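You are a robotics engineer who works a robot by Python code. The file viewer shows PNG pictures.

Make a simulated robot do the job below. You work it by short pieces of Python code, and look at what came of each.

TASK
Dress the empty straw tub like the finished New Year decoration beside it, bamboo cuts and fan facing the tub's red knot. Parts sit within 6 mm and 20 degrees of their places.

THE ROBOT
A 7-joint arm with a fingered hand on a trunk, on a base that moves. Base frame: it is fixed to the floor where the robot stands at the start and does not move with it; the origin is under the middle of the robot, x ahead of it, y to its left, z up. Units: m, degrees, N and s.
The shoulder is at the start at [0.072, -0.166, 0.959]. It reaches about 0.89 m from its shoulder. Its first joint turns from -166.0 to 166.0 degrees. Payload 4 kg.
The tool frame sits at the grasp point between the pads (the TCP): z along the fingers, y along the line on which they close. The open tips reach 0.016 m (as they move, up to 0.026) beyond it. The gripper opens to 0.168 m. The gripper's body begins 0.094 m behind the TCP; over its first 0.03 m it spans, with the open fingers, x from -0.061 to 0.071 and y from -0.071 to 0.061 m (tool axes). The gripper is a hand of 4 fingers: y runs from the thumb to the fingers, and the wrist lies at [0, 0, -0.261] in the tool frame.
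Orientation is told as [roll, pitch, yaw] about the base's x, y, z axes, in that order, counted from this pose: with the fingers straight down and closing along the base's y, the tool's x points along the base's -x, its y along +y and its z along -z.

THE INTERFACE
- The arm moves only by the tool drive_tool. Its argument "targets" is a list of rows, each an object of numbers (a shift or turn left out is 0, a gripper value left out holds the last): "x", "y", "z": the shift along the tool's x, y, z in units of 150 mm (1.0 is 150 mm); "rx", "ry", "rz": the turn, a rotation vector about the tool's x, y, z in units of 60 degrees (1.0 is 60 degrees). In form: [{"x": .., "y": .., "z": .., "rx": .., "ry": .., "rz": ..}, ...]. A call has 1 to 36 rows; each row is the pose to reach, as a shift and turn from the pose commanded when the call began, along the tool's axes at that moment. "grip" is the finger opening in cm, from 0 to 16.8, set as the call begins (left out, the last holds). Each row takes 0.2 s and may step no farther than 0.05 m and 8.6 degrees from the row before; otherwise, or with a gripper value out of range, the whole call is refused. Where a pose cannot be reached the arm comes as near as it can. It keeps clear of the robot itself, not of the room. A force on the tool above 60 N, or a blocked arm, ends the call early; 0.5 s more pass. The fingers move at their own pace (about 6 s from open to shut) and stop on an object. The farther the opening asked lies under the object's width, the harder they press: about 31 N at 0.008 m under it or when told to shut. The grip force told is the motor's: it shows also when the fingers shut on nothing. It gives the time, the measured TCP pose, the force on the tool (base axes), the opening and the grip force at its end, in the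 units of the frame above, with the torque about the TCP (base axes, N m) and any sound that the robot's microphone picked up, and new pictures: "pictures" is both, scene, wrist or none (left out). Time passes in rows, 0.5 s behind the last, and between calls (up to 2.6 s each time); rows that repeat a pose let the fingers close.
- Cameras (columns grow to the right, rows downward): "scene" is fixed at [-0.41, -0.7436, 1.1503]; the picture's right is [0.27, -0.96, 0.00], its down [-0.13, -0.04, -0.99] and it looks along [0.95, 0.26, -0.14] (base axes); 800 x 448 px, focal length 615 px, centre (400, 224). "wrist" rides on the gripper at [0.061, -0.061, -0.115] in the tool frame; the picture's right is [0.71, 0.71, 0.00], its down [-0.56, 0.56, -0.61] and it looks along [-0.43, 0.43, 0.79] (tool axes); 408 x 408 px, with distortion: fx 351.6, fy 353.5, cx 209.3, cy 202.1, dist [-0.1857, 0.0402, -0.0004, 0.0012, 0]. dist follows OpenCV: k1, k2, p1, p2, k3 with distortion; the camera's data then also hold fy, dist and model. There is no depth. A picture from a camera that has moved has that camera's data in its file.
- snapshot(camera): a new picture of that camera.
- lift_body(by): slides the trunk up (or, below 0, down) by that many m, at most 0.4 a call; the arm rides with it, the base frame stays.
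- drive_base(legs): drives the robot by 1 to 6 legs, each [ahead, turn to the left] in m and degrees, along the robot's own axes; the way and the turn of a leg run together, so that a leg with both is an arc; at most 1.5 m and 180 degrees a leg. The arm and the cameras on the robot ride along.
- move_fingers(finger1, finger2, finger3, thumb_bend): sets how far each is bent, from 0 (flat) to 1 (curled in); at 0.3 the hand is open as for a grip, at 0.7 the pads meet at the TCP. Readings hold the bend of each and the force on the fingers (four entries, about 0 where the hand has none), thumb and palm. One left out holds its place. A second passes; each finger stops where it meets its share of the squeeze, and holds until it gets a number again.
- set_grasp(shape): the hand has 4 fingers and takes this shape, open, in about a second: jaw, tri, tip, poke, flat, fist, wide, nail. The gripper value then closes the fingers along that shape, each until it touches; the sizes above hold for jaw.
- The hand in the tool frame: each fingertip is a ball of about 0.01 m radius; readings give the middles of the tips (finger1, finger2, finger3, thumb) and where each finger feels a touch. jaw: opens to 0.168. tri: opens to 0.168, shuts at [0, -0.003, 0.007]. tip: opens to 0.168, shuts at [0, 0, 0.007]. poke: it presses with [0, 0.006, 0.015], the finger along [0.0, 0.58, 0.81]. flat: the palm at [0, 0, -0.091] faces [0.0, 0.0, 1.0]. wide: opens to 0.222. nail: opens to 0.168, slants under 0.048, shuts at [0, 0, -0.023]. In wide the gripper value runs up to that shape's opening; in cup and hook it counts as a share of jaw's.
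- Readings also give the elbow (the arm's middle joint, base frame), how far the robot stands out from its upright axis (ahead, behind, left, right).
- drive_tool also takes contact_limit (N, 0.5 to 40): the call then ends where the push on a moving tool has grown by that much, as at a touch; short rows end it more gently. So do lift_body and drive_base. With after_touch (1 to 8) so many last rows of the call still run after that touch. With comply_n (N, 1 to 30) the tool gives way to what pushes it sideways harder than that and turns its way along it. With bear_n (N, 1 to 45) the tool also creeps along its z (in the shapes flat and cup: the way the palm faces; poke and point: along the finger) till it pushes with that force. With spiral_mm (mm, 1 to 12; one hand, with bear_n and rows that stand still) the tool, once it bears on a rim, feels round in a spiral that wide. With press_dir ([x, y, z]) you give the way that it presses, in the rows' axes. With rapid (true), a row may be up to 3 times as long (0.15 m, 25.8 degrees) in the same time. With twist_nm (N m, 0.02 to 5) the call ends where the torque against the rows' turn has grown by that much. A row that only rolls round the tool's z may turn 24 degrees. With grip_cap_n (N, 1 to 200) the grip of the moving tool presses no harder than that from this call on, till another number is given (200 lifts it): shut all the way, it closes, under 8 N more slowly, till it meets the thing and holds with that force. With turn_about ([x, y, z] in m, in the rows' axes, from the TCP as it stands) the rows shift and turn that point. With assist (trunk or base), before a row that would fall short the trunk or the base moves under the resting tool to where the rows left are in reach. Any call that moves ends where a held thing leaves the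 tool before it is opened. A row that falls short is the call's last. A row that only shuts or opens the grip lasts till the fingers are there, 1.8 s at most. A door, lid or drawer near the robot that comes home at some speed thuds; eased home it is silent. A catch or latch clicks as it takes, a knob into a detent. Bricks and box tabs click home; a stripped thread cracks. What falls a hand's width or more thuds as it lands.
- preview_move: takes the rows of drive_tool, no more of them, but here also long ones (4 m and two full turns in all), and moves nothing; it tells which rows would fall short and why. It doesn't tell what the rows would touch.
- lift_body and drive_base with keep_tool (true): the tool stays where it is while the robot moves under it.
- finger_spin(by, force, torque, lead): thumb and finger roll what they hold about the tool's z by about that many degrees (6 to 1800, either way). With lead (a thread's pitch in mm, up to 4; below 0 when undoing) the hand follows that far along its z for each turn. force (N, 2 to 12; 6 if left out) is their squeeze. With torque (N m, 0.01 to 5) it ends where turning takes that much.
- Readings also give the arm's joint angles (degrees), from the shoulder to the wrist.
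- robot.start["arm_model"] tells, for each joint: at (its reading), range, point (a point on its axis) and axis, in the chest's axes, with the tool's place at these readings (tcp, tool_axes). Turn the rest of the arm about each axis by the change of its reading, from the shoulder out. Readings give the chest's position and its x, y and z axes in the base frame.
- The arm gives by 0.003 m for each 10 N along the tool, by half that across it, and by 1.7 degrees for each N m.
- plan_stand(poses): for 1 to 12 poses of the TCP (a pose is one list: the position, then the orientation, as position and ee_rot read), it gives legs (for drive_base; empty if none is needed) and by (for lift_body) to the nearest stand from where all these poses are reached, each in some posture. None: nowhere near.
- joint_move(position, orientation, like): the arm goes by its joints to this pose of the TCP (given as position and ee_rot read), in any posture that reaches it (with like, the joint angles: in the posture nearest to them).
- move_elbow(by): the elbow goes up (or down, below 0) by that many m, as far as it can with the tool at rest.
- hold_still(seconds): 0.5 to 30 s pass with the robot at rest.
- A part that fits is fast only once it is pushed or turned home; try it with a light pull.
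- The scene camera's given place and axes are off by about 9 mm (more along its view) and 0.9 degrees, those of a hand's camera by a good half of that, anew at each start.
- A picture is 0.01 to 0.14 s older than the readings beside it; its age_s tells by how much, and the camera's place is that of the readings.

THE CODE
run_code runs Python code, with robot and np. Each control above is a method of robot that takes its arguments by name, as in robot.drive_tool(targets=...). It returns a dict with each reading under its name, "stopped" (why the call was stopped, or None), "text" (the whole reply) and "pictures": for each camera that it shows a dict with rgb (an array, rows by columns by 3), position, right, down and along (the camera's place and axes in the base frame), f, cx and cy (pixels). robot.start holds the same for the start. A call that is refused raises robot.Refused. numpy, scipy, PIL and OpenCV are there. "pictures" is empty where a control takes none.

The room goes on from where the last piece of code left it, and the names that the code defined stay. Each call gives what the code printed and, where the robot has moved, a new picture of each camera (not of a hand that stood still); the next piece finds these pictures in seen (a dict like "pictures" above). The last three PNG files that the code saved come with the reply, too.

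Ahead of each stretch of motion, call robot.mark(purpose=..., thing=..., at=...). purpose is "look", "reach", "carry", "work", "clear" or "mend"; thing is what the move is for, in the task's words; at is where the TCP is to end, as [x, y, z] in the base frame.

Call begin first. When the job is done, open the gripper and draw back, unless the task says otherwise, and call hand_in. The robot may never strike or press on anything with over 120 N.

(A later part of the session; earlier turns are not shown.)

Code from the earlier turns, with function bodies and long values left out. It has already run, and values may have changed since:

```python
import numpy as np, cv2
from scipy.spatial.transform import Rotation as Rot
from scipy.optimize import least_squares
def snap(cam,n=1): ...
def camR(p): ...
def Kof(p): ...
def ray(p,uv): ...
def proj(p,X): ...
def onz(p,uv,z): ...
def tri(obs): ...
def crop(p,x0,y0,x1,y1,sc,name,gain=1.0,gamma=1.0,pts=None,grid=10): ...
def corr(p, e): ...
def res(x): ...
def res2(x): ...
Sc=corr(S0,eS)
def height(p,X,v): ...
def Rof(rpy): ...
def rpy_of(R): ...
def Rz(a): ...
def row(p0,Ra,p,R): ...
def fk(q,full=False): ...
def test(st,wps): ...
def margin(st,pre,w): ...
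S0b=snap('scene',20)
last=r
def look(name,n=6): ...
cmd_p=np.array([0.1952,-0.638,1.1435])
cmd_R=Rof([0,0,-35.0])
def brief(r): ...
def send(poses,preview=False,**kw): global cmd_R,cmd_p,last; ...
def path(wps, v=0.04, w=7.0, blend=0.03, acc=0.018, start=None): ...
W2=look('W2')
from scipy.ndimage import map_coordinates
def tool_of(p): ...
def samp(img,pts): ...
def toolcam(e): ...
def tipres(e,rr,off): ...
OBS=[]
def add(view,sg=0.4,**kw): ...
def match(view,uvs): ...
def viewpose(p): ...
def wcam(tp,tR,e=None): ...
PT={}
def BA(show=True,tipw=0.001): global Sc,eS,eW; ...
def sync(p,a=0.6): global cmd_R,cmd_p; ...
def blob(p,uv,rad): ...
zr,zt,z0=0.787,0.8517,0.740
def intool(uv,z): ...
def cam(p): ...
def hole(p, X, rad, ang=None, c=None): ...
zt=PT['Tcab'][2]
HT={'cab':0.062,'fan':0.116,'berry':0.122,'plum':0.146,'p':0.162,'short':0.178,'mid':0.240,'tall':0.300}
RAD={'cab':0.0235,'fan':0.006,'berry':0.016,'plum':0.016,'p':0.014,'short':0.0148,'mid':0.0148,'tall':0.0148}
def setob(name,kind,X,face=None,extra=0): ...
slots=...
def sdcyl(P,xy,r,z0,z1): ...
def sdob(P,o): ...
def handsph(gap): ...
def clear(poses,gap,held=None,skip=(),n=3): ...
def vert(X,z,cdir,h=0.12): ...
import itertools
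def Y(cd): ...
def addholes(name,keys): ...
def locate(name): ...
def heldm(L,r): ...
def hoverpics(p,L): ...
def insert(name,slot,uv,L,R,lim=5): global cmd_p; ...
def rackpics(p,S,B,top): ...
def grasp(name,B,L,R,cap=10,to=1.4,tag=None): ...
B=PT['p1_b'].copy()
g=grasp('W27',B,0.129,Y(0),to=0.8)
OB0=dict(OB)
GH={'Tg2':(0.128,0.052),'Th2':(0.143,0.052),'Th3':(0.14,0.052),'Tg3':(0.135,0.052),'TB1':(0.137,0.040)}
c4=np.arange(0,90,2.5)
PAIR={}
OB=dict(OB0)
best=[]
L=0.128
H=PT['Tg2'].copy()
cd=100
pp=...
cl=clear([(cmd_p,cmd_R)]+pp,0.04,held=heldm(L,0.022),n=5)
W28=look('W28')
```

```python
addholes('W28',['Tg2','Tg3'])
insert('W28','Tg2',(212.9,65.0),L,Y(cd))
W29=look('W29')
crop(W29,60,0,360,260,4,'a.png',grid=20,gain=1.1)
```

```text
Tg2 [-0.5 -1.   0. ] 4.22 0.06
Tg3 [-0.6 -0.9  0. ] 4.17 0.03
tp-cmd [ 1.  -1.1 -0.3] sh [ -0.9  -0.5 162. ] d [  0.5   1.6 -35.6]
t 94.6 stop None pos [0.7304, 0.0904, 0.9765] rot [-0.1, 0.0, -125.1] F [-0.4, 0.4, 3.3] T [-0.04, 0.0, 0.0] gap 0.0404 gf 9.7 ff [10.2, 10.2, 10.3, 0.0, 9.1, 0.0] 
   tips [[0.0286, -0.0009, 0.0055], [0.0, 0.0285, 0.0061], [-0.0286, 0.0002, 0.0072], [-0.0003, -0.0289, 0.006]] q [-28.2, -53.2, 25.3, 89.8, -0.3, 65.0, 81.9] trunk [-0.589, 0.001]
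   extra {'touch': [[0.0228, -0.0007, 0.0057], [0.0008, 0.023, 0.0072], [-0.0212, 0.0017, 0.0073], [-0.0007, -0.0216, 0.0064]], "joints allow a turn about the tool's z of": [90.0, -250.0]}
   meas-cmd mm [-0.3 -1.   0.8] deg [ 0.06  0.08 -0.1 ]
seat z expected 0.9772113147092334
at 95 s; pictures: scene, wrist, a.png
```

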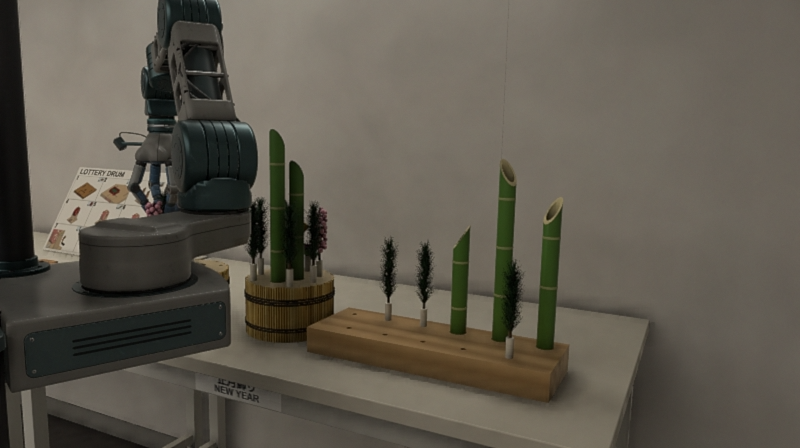

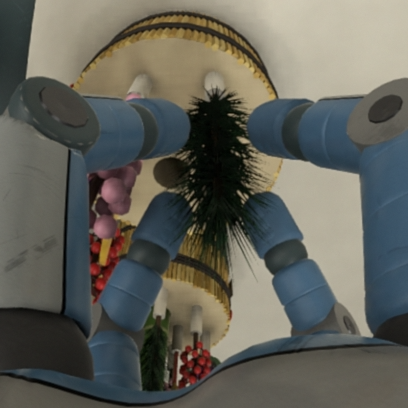

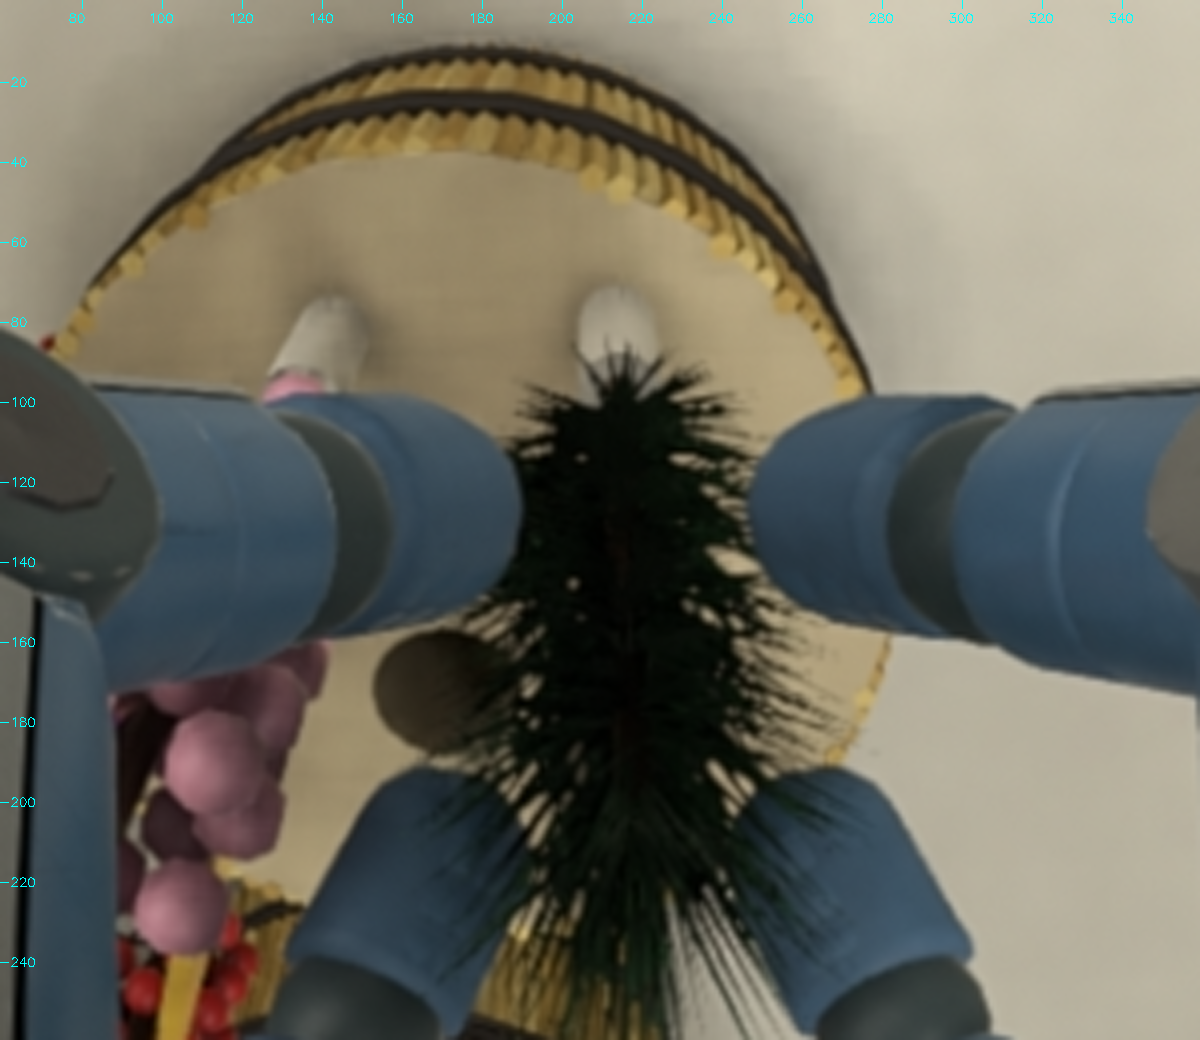

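```python
setob('p1','p',PT['Tg2'])
p0=cmd_p.copy();B=PT['p3_b'].copy()
pp=path([(p0+[0,0,0.095],Y(cd)),((0.812,-0.10,1.075),Y(88)),((0.805,-0.33,1.07),Y(79)),((B[0],B[1],1.03),Y(79)),((B[0],B[1],0.995),Y(79))],blend=[0.035,0.1,0.08,0.025],v=0.045,acc=0.014)
cl=clear([(cmd_p,cmd_R)]+pp,0.056,n=5);print(len(pp),cl,clear(vert(B,zr+0.142,79,0.08),0.056))
assert cl[0][1]>2
robot.mark(purpose='clear',thing='first pine sprig',at=[float(v) for v in p0+[0,0,0.08]])
r=send([(p0,Y(cd))],grip=5.6)
robot.mark(purpose='reach',thing='second pine sprig',at=[float(B[0]),float(B[1]),zr+0.142])
r=send(pp)
W30=look('W30');S30=snap('scene',6)
rackpics(W30,S30,B,0.15)
```

```text
20 [('p1', 2.6), ('plum', 7.2), ('fan', 10.1), ('short', 28.6), ('p3', 33.2)] [('p3', 2.8), ('p2', 20.3), ('short', 23.2)]
t 95.6 stop None pos [0.7309, 0.0909, 0.9752] rot [-0.1, -0.1, -125.1] F [-0.7, -0.9, 0.5] T [0.03, -0.03, -0.02] gap 0.0565 gf 0.0 ff [0.0, 0.1, 0.0, 0.0, 0.0, 0.1] 
   tips [[0.0374, 0.0005, 0.0067], [0.0002, 0.038, 0.0074], [-0.0384, 0.0003, 0.0062], [0.0004, -0.0381, 0.0069]] q [-28.2, -53.2, 25.4, 89.9, -0.3, 64.9, 81.9] trunk [-0.589, 0.001]
   extra {'mean force': [0.08, -0.11, 1.64], "joints allow a turn about the tool's z of": [90.0, -250.0]}
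   meas-cmd mm [ 0.2 -0.5 -0.5] deg [-0.02  0.14 -0.1 ]
t 100.1 stop None pos [0.6785, -0.5041, 0.9953] rot [0.2, -0.1, -145.8] F [-0.7, -0.9, -0.6] T [-0.02, -0.01, -0.04] gap 0.0572 gf 0.0 ff [0.1, 0.0, 0.1, 0.1, 0.0, 0.1] 
   tips [[0.0377, 0.0001, 0.0068], [0.0005, 0.0367, 0.0063], [-0.0384, 0.0003, 0.0062], [0.0004, -0.0381, 0.0069]] q [24.1, -31.2, 11.1, 105.9, 0.3, 62.8, 27.8] trunk [-0.589, 0.001]
   extra {"joints allow a turn about the tool's z of": [150.0, -200.0]}
   meas-cmd mm [-0.7  0.6  0.3] deg [-0.22 -0.03  0.2 ]
at 100 s; pictures: scene, wrist, a.png, b.png
```

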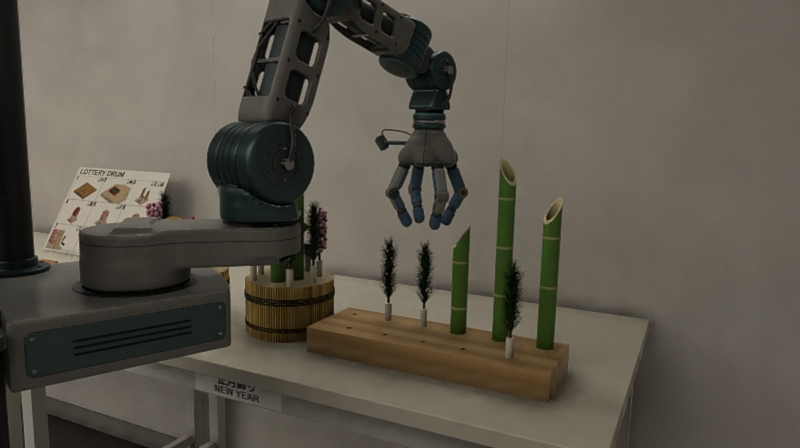

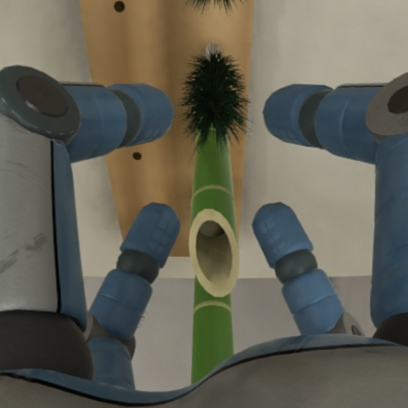

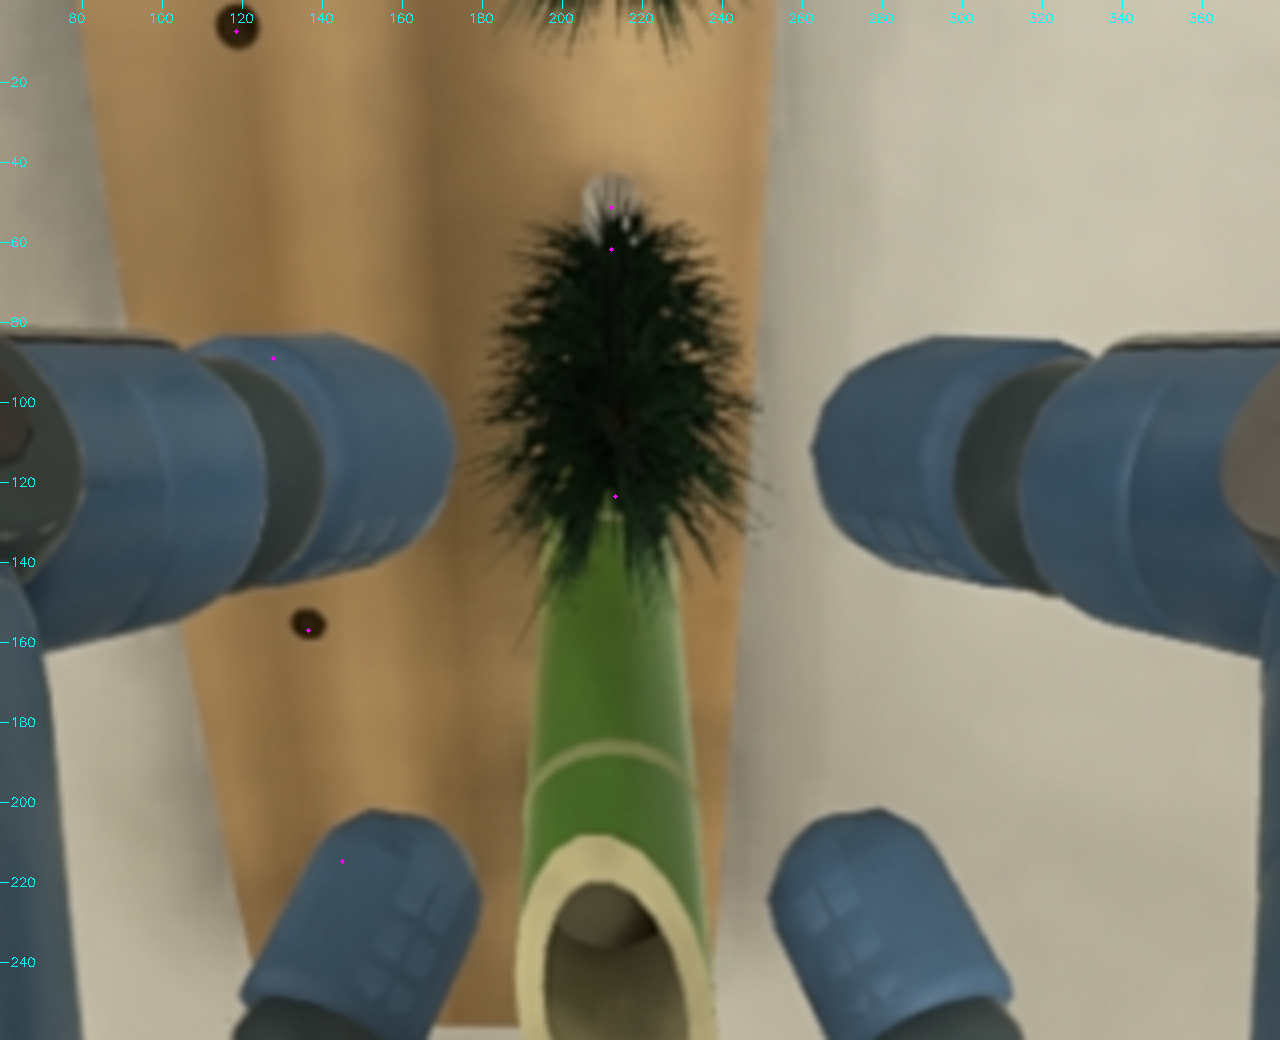

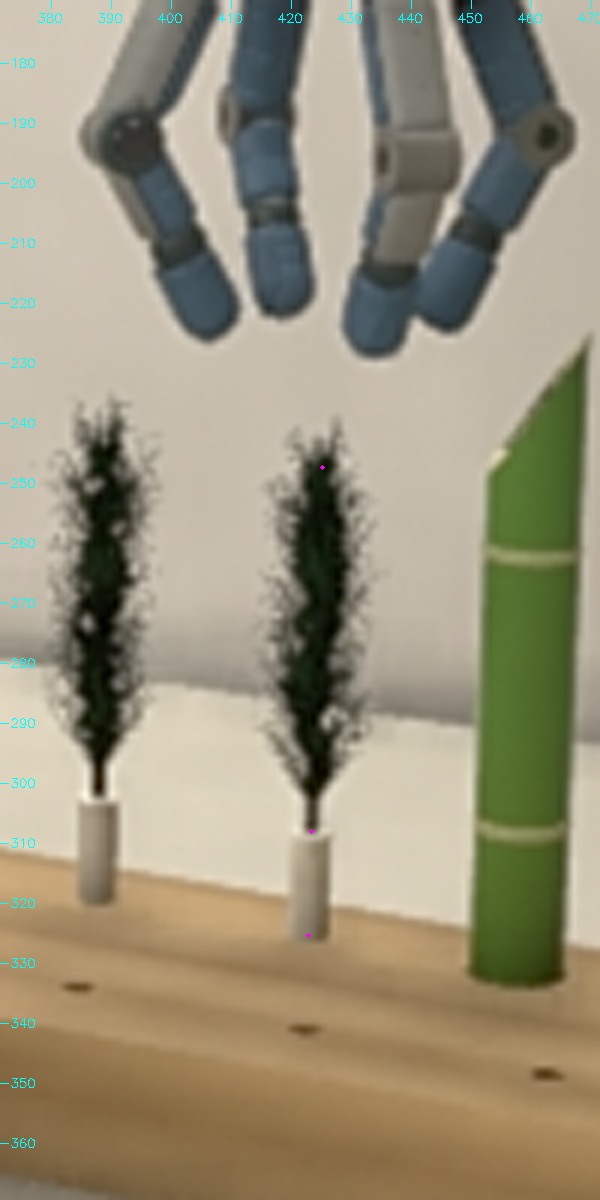

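```python
PT['fan_h']=PT['fan_b']*[1,1,0]+[0,0,PT['cab_h'][2]]
for k in('fan_h','cab_h'):
    X,rad,u,e=hole(W30,PT[k],0.0047);print(k,X-PT[k],u,e);add('W30',0.25,**{k:u})
add('S',0.3,fan_h=(462.6,348.6));add('W30',0.4,p3_b=(212.4,49.7))
BA(show=False);B=PT['p3_b'].copy()
g=grasp('W30',B,0.141,Y(79),to=2.4)
```

```text
fan_h [0.00045568 0.00177918 0.        ] [136.61757317 155.55881586] 6.068422115311674e-05
cab_h [0.0003358  0.00070923 0.        ] [118.86130859   6.14577629] 2.931967097372177e-05
cost 87.01843437238188 n 689 eS [-0.57  0.35 -1.35] [ 4.3  1.  -7. ] eW [-0.09 -0.13 -0.14] [-2.9  4.2  3.8] [ 0.00994341 -0.00049189]
W0 rms 0.36 worst knot [0.8 0.8] [ 0.03 -0.08 -0.03] [ 0.4 -0.4  0. ]
W1 rms 0.19 worst rKR [-0.3  0.4] [0.   0.04 0.07] [-0.3  0.5  0.4]
W10 rms 0.11 worst Tcab [-0.1  0.2] [-0.01  0.    0.02] [ 0.2 -0.4  0.1]
W11 rms 0.17 worst Th1 [-0.2 -0.3] [ 0.02 -0.01 -0.03] [-0.3 -0.3  0.2]
W12 rms 0.06 worst Tg3 [0.1 0.2] [ 0.   -0.01 -0.01] [-0.2 -0.1  0. ]
W13 rms 0.3 worst fanR [-0.2 -0.8] [ 0.02  0.01 -0.01] [-0.1  1.  -0.6]
W14 rms 0.2 worst fanR [0.2 0.4] [ 0.01 -0.01  0.01] [0.5 0.5 0.4]
W16 rms 0.04 worst Tg3 [-0.1 -0. ] [0.   0.03 0.  ] [-0.7  0.1 -0.1]
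W17 rms 0.09 worst Tg3 [-0.2 -0. ] [-0.04  0.04 -0.01] [-0.5 -1.3 -0.7]
W18 rms 0.26 worst p2_b [-0.3  0.7] [-0.01  0.02 -0.03] [-0.5 -0.   0.1]
W19 rms 0.07 worst berry_b [-0.1  0.1] [ 0.    0.01 -0.  ] [-0.2 -0.  -0.1]
W2 rms 0.2 worst shortB [-0.2  0.5] [0.05 0.05 0.  ] [-0.8  0.1 -0.5]
W21 rms 0.11 worst Th1 [0.2 0.1] [-0.01  0.02  0.04] [-0.2  0.2 -0.4]
W23 rms 0.16 worst plum_b [0.3 0.2] [ 0.02 -0.03  0.03] [0.6 0.4 0.1]
W24 rms 0.1 worst Tg3 [0.2 0.1] [-0.   -0.04 -0.01] [0.4 0.  0.4]
W26 rms 0.04 worst Th3 [-0.  -0.1] [ 0.01 -0.03 -0.03] [ 0.4  0.2 -0. ]
W27 rms 0.33 worst p1_b [ 0.6 -0.2] [ 0.03 -0.04 -0.  ] [ 0.7  0.2 -0.6]
W28 rms 0.05 worst Tg2 [-0.  -0.1] [ 0.04 -0.02  0.  ] [ 0.3  0.6 -0.1]
W3 rms 0.24 worst p1_b [ 0.6 -0.3] [-0.    0.01 -0.  ] [-0.3 -0.1  0.2]
W30 rms 0.16 worst p3_b [-0.   0.4] [-0.04  0.01  0.  ] [-0.1 -0.6  0.2]
W4 rms 0.46 worst cabC [0.3 0.9] [ 0.01  0.   -0.  ] [-0.1 -0.4 -0.1]
W7 rms 0.07 worst cab_h [-0.1  0. ] [-0.02 -0.   -0.  ] [ 0.1 -0.8  0.1]
W8 rms 0.53 worst rTL [-0.8  0.4] [-0.03 -0.03  0.01] [ 0.4 -0.3  0.2]
W9 rms 0.15 worst knot [-0.3  0.2] [ 0.02 -0.03 -0.01] [0.2 0.6 0.5]
S rms 0.19 worst rKR [-0.3  0.8]
tp-cmd [1.3 0.4 0.6]
t 101.6 stop None pos [0.677, -0.5068, 0.9283] rot [0.2, -0.1, -145.8] F [0.0, 0.6, 0.3] T [0.04, -0.02, 0.03] gap 0.0572 gf 0.0 ff [0.0, 0.1, 0.0, 0.1, 0.1, 0.0] 
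   tips [[0.0377, 0.0001, 0.0068], [0.0005, 0.0367, 0.0063], [-0.0384, 0.0003, 0.0062], [0.0004, -0.0381, 0.0069]] q [26.7, -34.5, 18.2, 111.2, 0.2, 50.5, 28.5] trunk [-0.589, 0.001]
   extra {"joints allow a turn about the tool's z of": [150.0, -200.0]}
   meas-cmd mm [-1.3 -2.   0.3] deg [-0.22 -0.03  0.2 ]
t 102.7 stop None pos [0.6773, -0.5068, 0.9284] rot [0.2, -0.1, -145.8] F [-0.3, -0.5, 0.1] T [-0.02, -0.03, 0.01] gap 0.0411 gf 9.7 ff [9.2, 9.2, 8.6, 0.0, 9.6, 0.0] 
   tips [[0.0287, -0.0009, 0.0069], [0.0006, 0.0301, 0.0062], [-0.0305, 0.0005, 0.0057], [-0.0004, -0.0281, 0.0058]] q [26.7, -34.5, 18.2, 111.2, 0.2, 50.5, 28.5] trunk [-0.589, 0.001]
   extra {'mean force': [-0.1, 0.01, 0.54], 'touch': [[0.0219, -0.0003, 0.0075], [0.0, 0.0224, 0.0058], [-0.023, 0.0001, 0.0067], [0.0003, -0.0207, 0.0062]], "joints allow a turn about the tool's z of": [150.0, -200.0]}
   meas-cmd mm [-1.  -2.   0.4] deg [-0.22 -0.03  0.2 ]
at 103 s; pictures: scene, wrist, a.png, b.png
```

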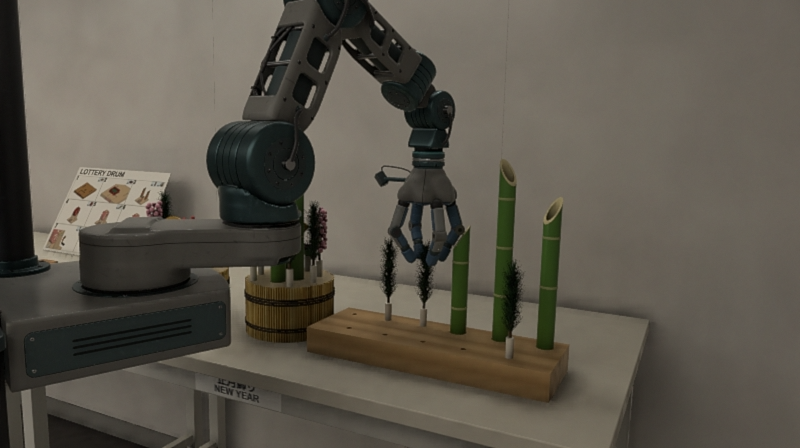

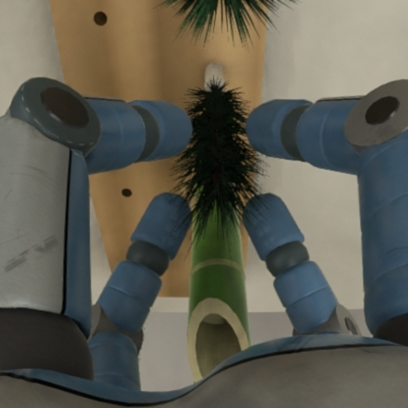

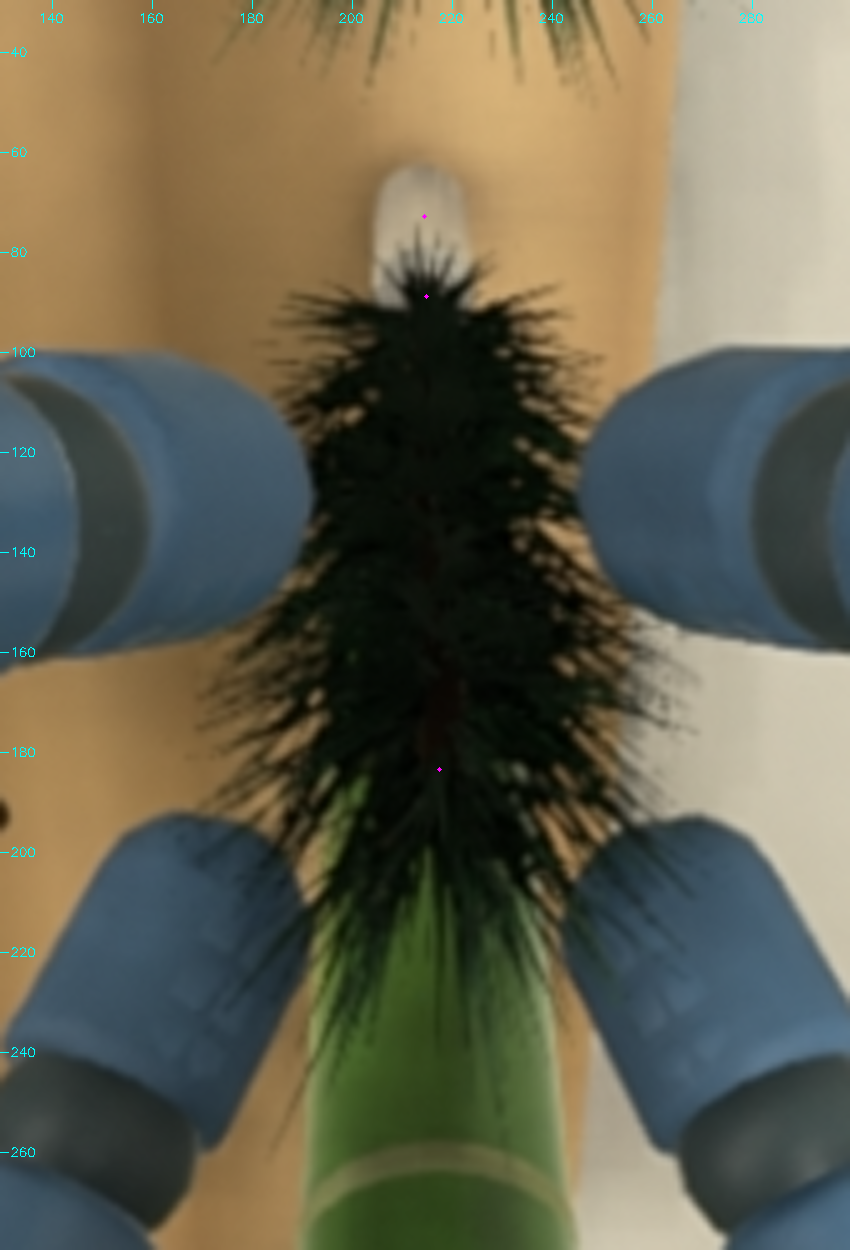

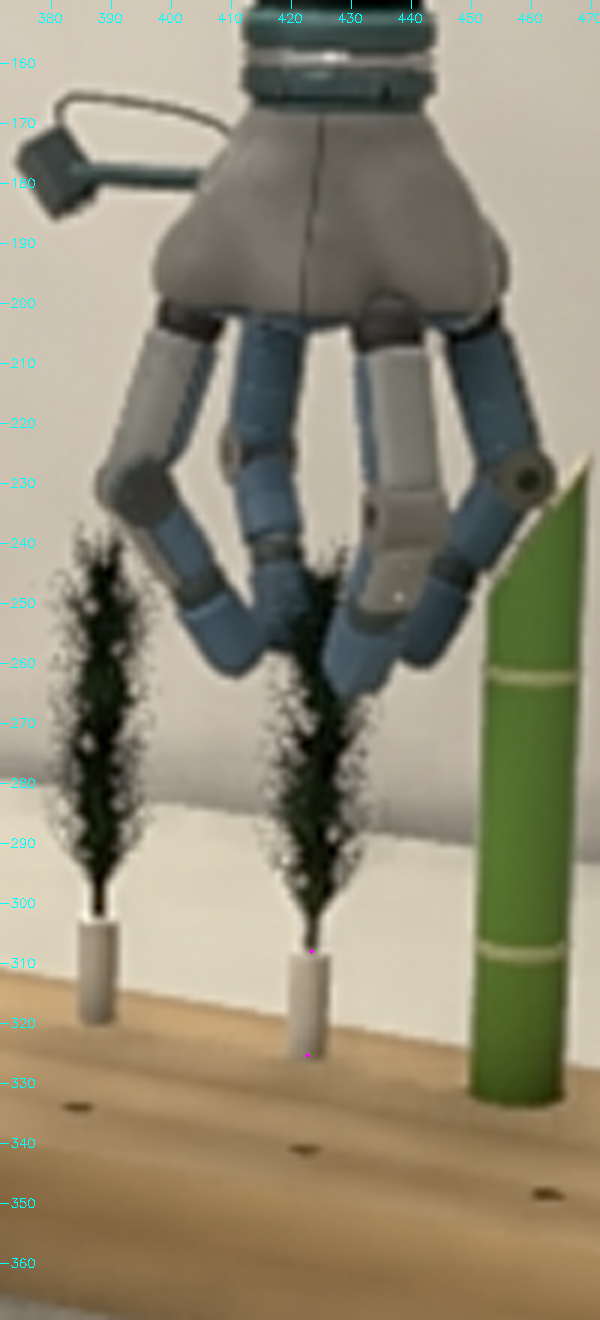

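```python
OB.pop('p3')
L=0.141;H=PT['Tg3'].copy();cd=58
pp=path([(g+[0,0,0.10],Y(79)),((0.815,-0.41,1.08),Y(76)),((0.825,-0.15,1.10),Y(66)),((H[0],H[1],1.10),Y(cd)),((H[0],H[1],zt+L+0.04+0.03),Y(cd))],blend=[0.04,0.08,0.1,0.03],v=0.04,acc=0.012)
cl=clear([(cmd_p,cmd_R)]+pp,0.041,held=heldm(L,0.022),n=5);print(len(pp),cl,np.array([p for p,R in pp[:4]]),send(pp,preview=True))
assert cl[0][1]>2
robot.mark(purpose='carry',thing='second pine sprig to the back hole on the plum side',at=[float(H[0]),float(H[1]),float(zt+L)])
r=send(pp)
W31=look('W31');hoverpics(W31,L)
```

```text
23 [('p1', 9.1), ('p2', 14.6), ('MTcab', 16.4), ('short', 21.9), ('tub', 26.0)] [[ 0.67825806 -0.50483374  0.93600795]
 [ 0.67825806 -0.50483374  0.95545584]
 [ 0.67825806 -0.50483374  0.98634365]
 [ 0.68692761 -0.4988212   1.0221851 ]] every row is in reach
fingertips at the last pose, as now bent (base frame): [[0.803, 0.067, 1.053], [0.782, 0.031, 1.054], [0.746, 0.054, 1.054], [0.769, 0.088, 1.054]]
t 108.0 stop None pos [0.7763, 0.0595, 1.0586] rot [0.1, -0.2, -167.2] F [-0.6, 0.1, -1.0] T [0.0, 0.02, -0.01] gap 0.0411 gf 9.5 ff [9.3, 9.0, 8.8, 0.0, 8.9, 0.1] 
   tips [[0.029, 0.0, 0.0061], [0.0006, 0.0301, 0.0062], [-0.0288, 0.0005, 0.0065], [-0.0004, -0.0281, 0.0058]] q [-33.4, -39.4, 22.3, 77.5, -0.5, 80.3, 115.5] trunk [-0.589, 0.001]
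   extra {'touch': [[0.0218, 0.0002, 0.0057], [0.0, 0.0224, 0.006], [-0.0225, -0.0001, 0.0067], [-0.0002, -0.0209, 0.0062]], "joints allow a turn about the tool's z of": [60.0, -360.0]}
   meas-cmd mm [ 1.2 -1.9 -1.6] deg [-0.14  0.17 -0.2 ]
at 108 s; pictures: scene, wrist, a.png, b.png
```

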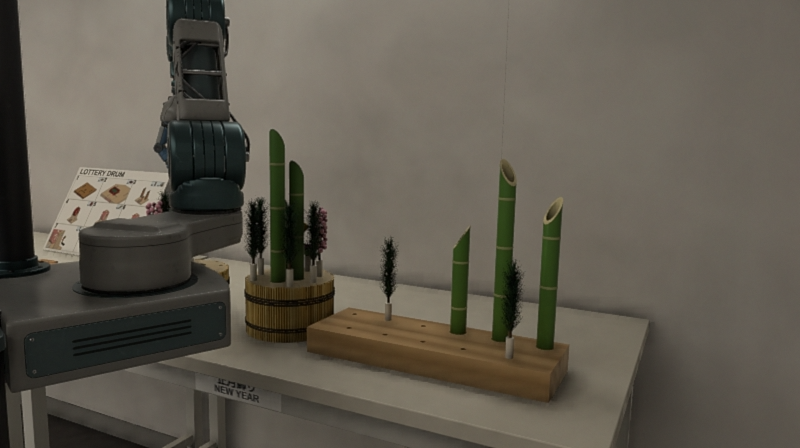

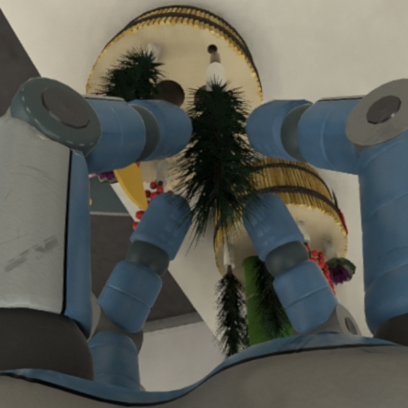

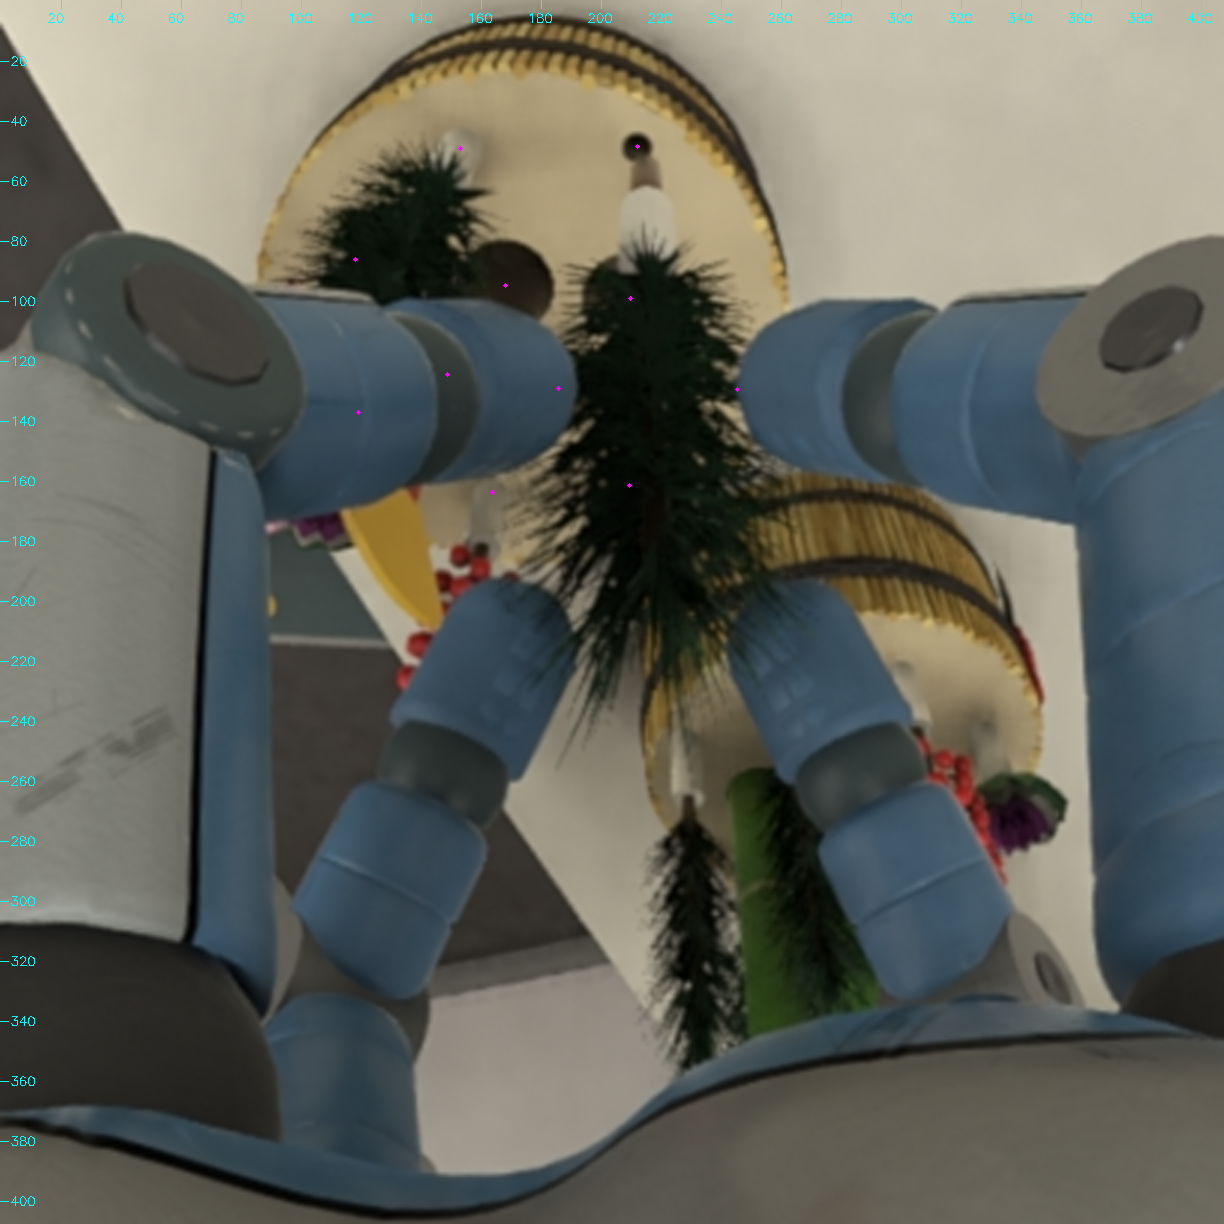

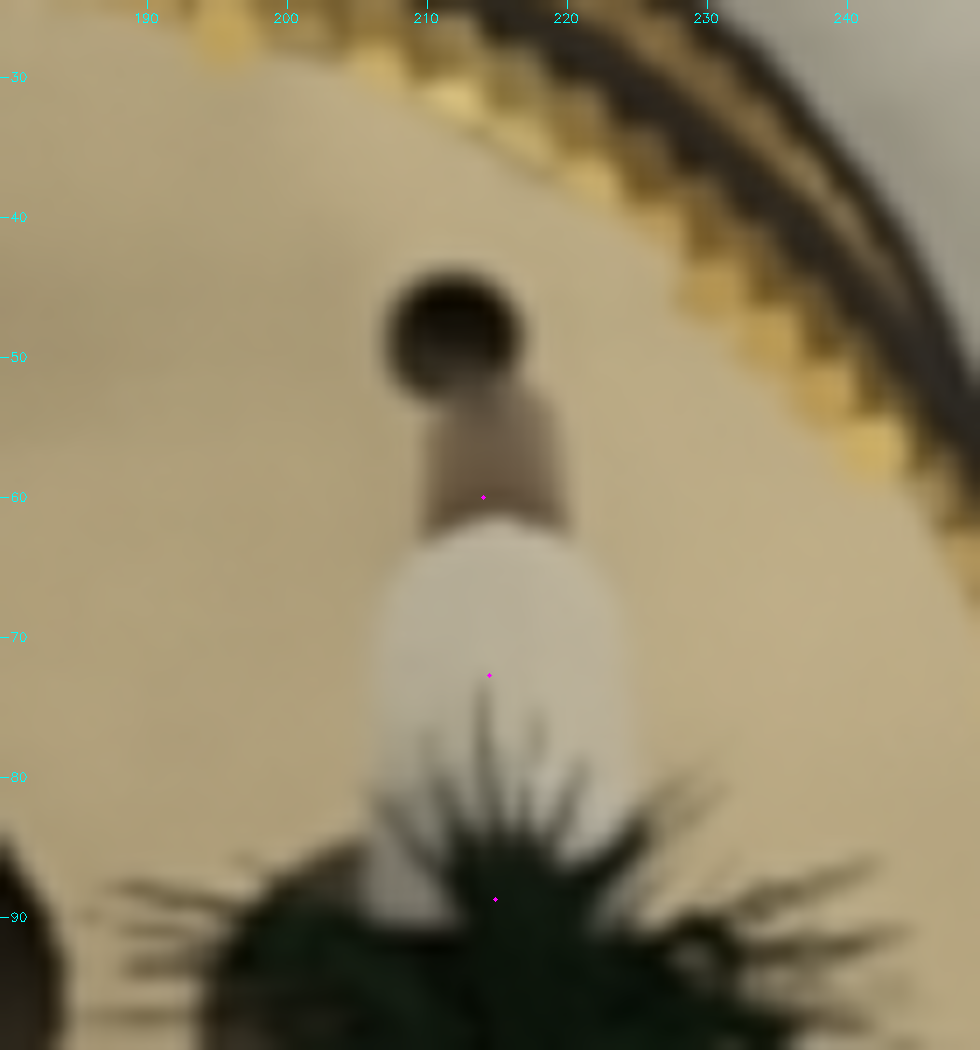

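```python
def gripc():
    T=np.array(last['fingertips']);h=np.array(last['touch'])
    f=lambda T:np.array([(T[0,0]+T[2,0])/2,(T[1,1]+T[3,1])/2,0.006])
    return (f(T)+f(h))/2
def aim(name,slot,sh,gc=None):
    tp,tR=locate(name);gc=gripc() if gc is None else gc
    a=tR@(sh-gc);a/=np.linalg.norm(a);w=np.cross(a,[0,0,-1]);Q=Rot.from_rotvec(w).as_matrix()
    d=PT[slot]-(tp+Q@tR@sh);print('tp-cmd',((tp-cmd_p)*1e3).round(1),'gc',(gc*1e3).round(1),'sh',(sh*1e3).round(1),'tilt',np.degrees(w).round(2),'d',(d*1e3).round(1))
    assert np.linalg.norm(d[:2])<0.007 and np.linalg.norm(w)<0.06
    return cmd_p+[d[0],d[1],0],Q@cmd_R
def insert(name,slot,uv,L,lim=5):
    global cmd_p
    t,R=aim(name,slot,intool(uv,L+0.034));zend=zt+L-0.0015
    n=int(np.ceil((t[2]-zend)/0.005))
    r=send([(np.r_[t[:2],z],R) for z in np.linspace(t[2],zend,n+1)[1:]],contact_limit=lim)
    if r['stopped']: cmd_p[2]=r['position'][2]-0.0005
    print('seat z expected',zt+L)
add('W31',0.25,Tg3=(211.9,48.6))
X,rad,u,e=hole(W31,PT['TB3'],0.0154,np.arange(-50,70,6));print(X-PT['TB3'],e);add('W31',0.4,TB3=u)
insert('W31','Tg3',(214.6,56.2),L)
W32=look('W32')
crop(W32,60,0,360,260,4,'a.png',grid=20,gain=1.1)
```

```text
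[-0.00012087 -0.00030529  0.        ] 8.783024100695105e-05
tp-cmd [ 1.5 -1.3 -1.2] gc [-0.1  0.9  6. ] sh [  2.5  -1.9 175. ] tilt [-1.03  0.51  0.  ] d [ -1.5   2.3 -34.5]
t 111.3 stop None pos [0.7739, 0.0629, 0.9885] rot [1.0, -0.6, -167.4] F [-0.8, -0.6, 2.2] T [0.01, -0.03, -0.04] gap 0.0411 gf 9.7 ff [9.6, 10.4, 9.0, 0.1, 9.0, 0.1] 
   tips [[0.029, 0.0, 0.0061], [0.0006, 0.0301, 0.0062], [-0.0288, 0.0005, 0.0065], [-0.0004, -0.0281, 0.0058]] q [-32.2, -42.2, 26.3, 85.6, 1.8, 69.1, 115.1] trunk [-0.589, 0.001]
   extra {'touch': [[0.0222, -0.0002, 0.0059], [-0.0006, 0.0225, 0.0065], [-0.0226, 0.0003, 0.0057], [0.0002, -0.021, 0.0058]], "joints allow a turn about the tool's z of": [60.0, -290.0]}
   meas-cmd mm [ 0.3 -0.7 -0.2] deg [-0.08 -0.15 -0.39]
seat z expected 0.9902113147092334
at 111 s; pictures: scene, wrist, a.png
```

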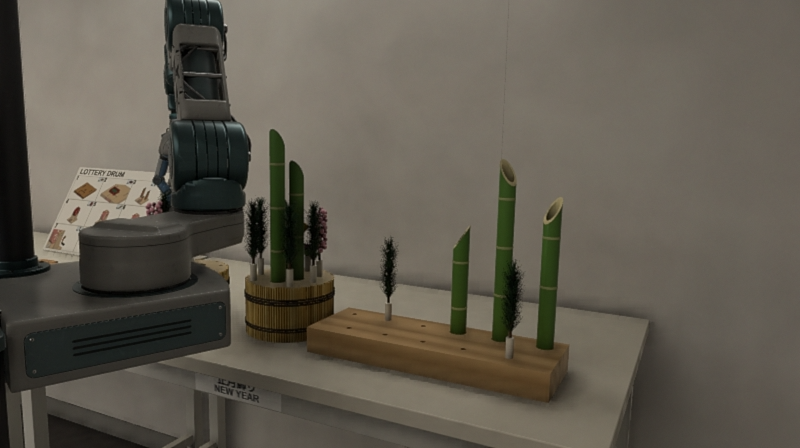

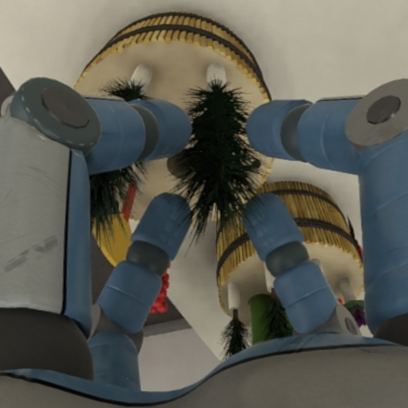

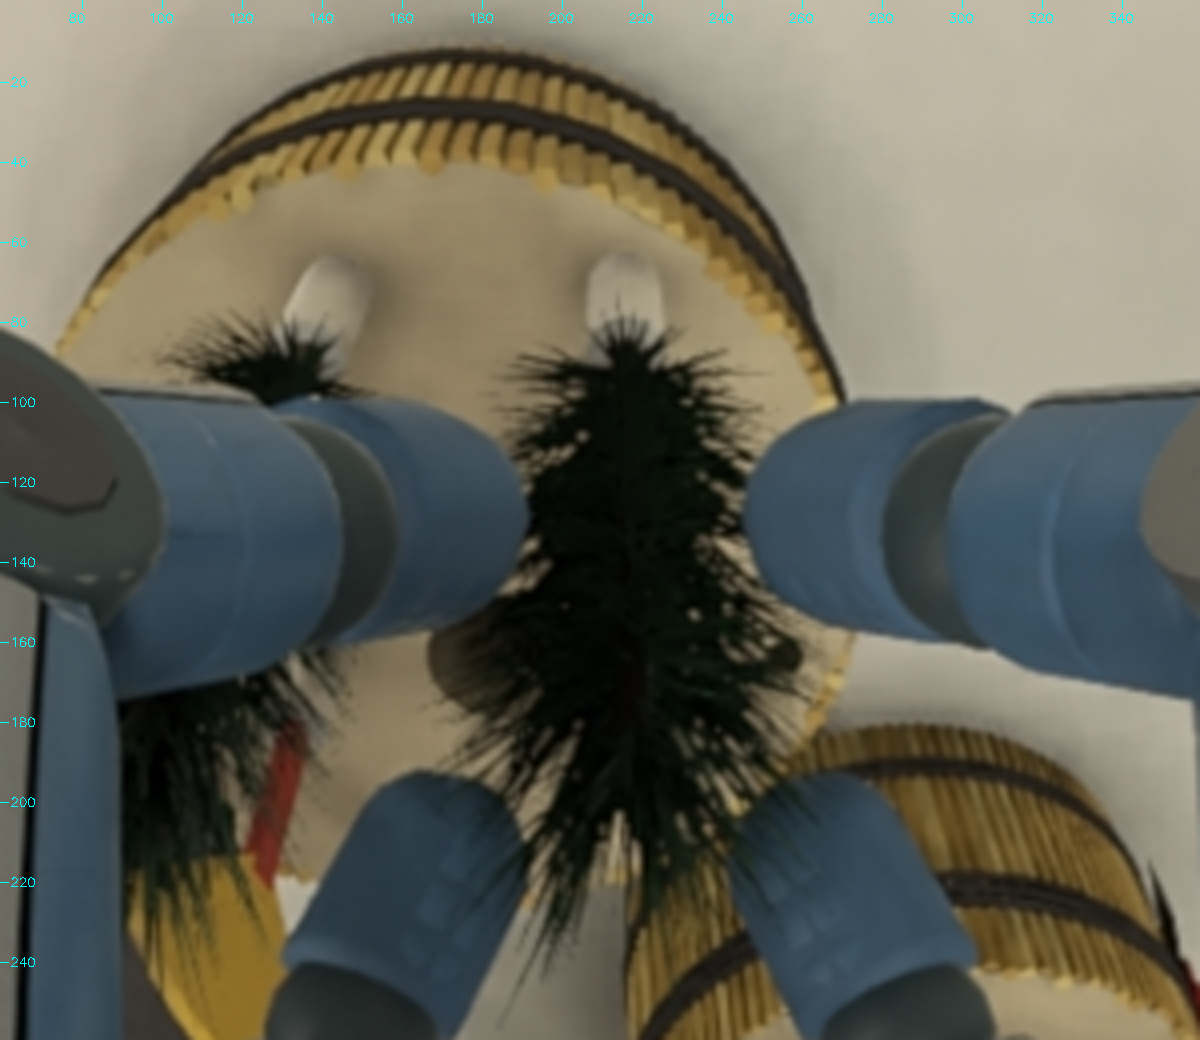

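```python
def rim(x,t,rs=1):
    return np.c_[x[0]+rs*x[3]*np.cos(t),x[1]+rs*x[3]*np.sin(t),x[2]-x[4]*rs*x[3]*np.cos(t-x[5])]
def fitcut(views,x0,sig=(0.003,0.003,0.004,0.001,0.2,0.6),ws=(5,3,2,1.5)):
    x=np.array(x0,float);t=np.arange(0,2*np.pi,np.pi/24)
    for w in ws:
        E=[]
        for p,c,sc in views:
            q=proj(c,rim(x,t));tg=proj(c,rim(x,t+0.01))-q;n=np.c_[tg[:,1],-tg[:,0]];n/=np.linalg.norm(n,axis=1)[:,None]
            if ((q-q.mean(0))*n).sum()<0: n=-n
            rr=np.arange(-w*sc*0.7,w*sc,0.05);pts=q[:,None]+rr[None,:,None]*n[:,None]
            v=np.stack([map_coordinates(p['avg'][...,k],[pts[...,1],pts[...,0]],order=3,prefilter=False,mode='nearest') for k in range(3)],-1)
            gr=np.gradient(v,axis=1);sco=np.maximum(-gr[...,0],-2*(gr[...,0]-gr[...,2]))
            i=sco.argmax(1);E.append((c,pts[np.arange(len(t)),i],n))
        f=lambda y:np.r_[np.concatenate([((proj(c,rim(y,t))-e)*n).sum(1)/0.4 for c,e,n in E]),(y-x0)/sig]
        o=least_squares(f,x,x_scale=sig,loss='cauchy',f_scale=1.5);x=o.x
    print(x[:5].round(4),'face',np.degrees(x[5]).round(1),'med res',np.median(abs(o.fun)).round(2));return x
tt=np.arange(0,6.28,0.2)
c30=wcam(*locate('W30'));c2=wcam(*locate('W2'))
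xs=fitcut([(W30,c30,1),(W2,c2,0.7)],[*PT['shortC'],0.0146,1.4,np.radians(93)])
xm=fitcut([(S0b,Sc,0.5)],[0.6365,-0.7315,1.0265,xs[3],xs[4],np.radians(135)],sig=(0.002,0.003,0.004,0.0002,0.03,0.6))
xt=fitcut([(S0b,Sc,0.5)],[0.651,-0.652,1.086,xs[3],xs[4],np.radians(226)],sig=(0.002,0.003,0.004,0.0002,0.03,0.6))
crop(W30,170,190,260,310,8,'a.png',pts=proj(c30,rim(xs,tt)))
crop(W2,140,270,220,350,8,'b.png',pts=proj(c2,rim(xs,tt)))
crop(S0b,440,150,580,260,9,'c.png',gain=1.5,pts=np.r_[proj(Sc,rim(xs,tt)),proj(Sc,rim(xm,tt)),proj(Sc,rim(xt,tt))])
print(PT['shortB'],PT['midB'],PT['tallB'])
```

```text
[ 0.6661 -0.5729  0.965   0.0148  1.5096] face 99.8 med res 0.37
[ 0.6364 -0.73    1.0255  0.0149  1.4846] face 132.3 med res 0.18
[ 0.651  -0.6515  1.0852  0.0148  1.4832] face 227.2 med res 0.18
[ 0.66595511 -0.57366987  0.7877995 ] [ 0.63582734 -0.73081668  0.78780429] [ 0.65061533 -0.6524702   0.78784882]
at 111 s; pictures: a.png, b.png, c.png
```

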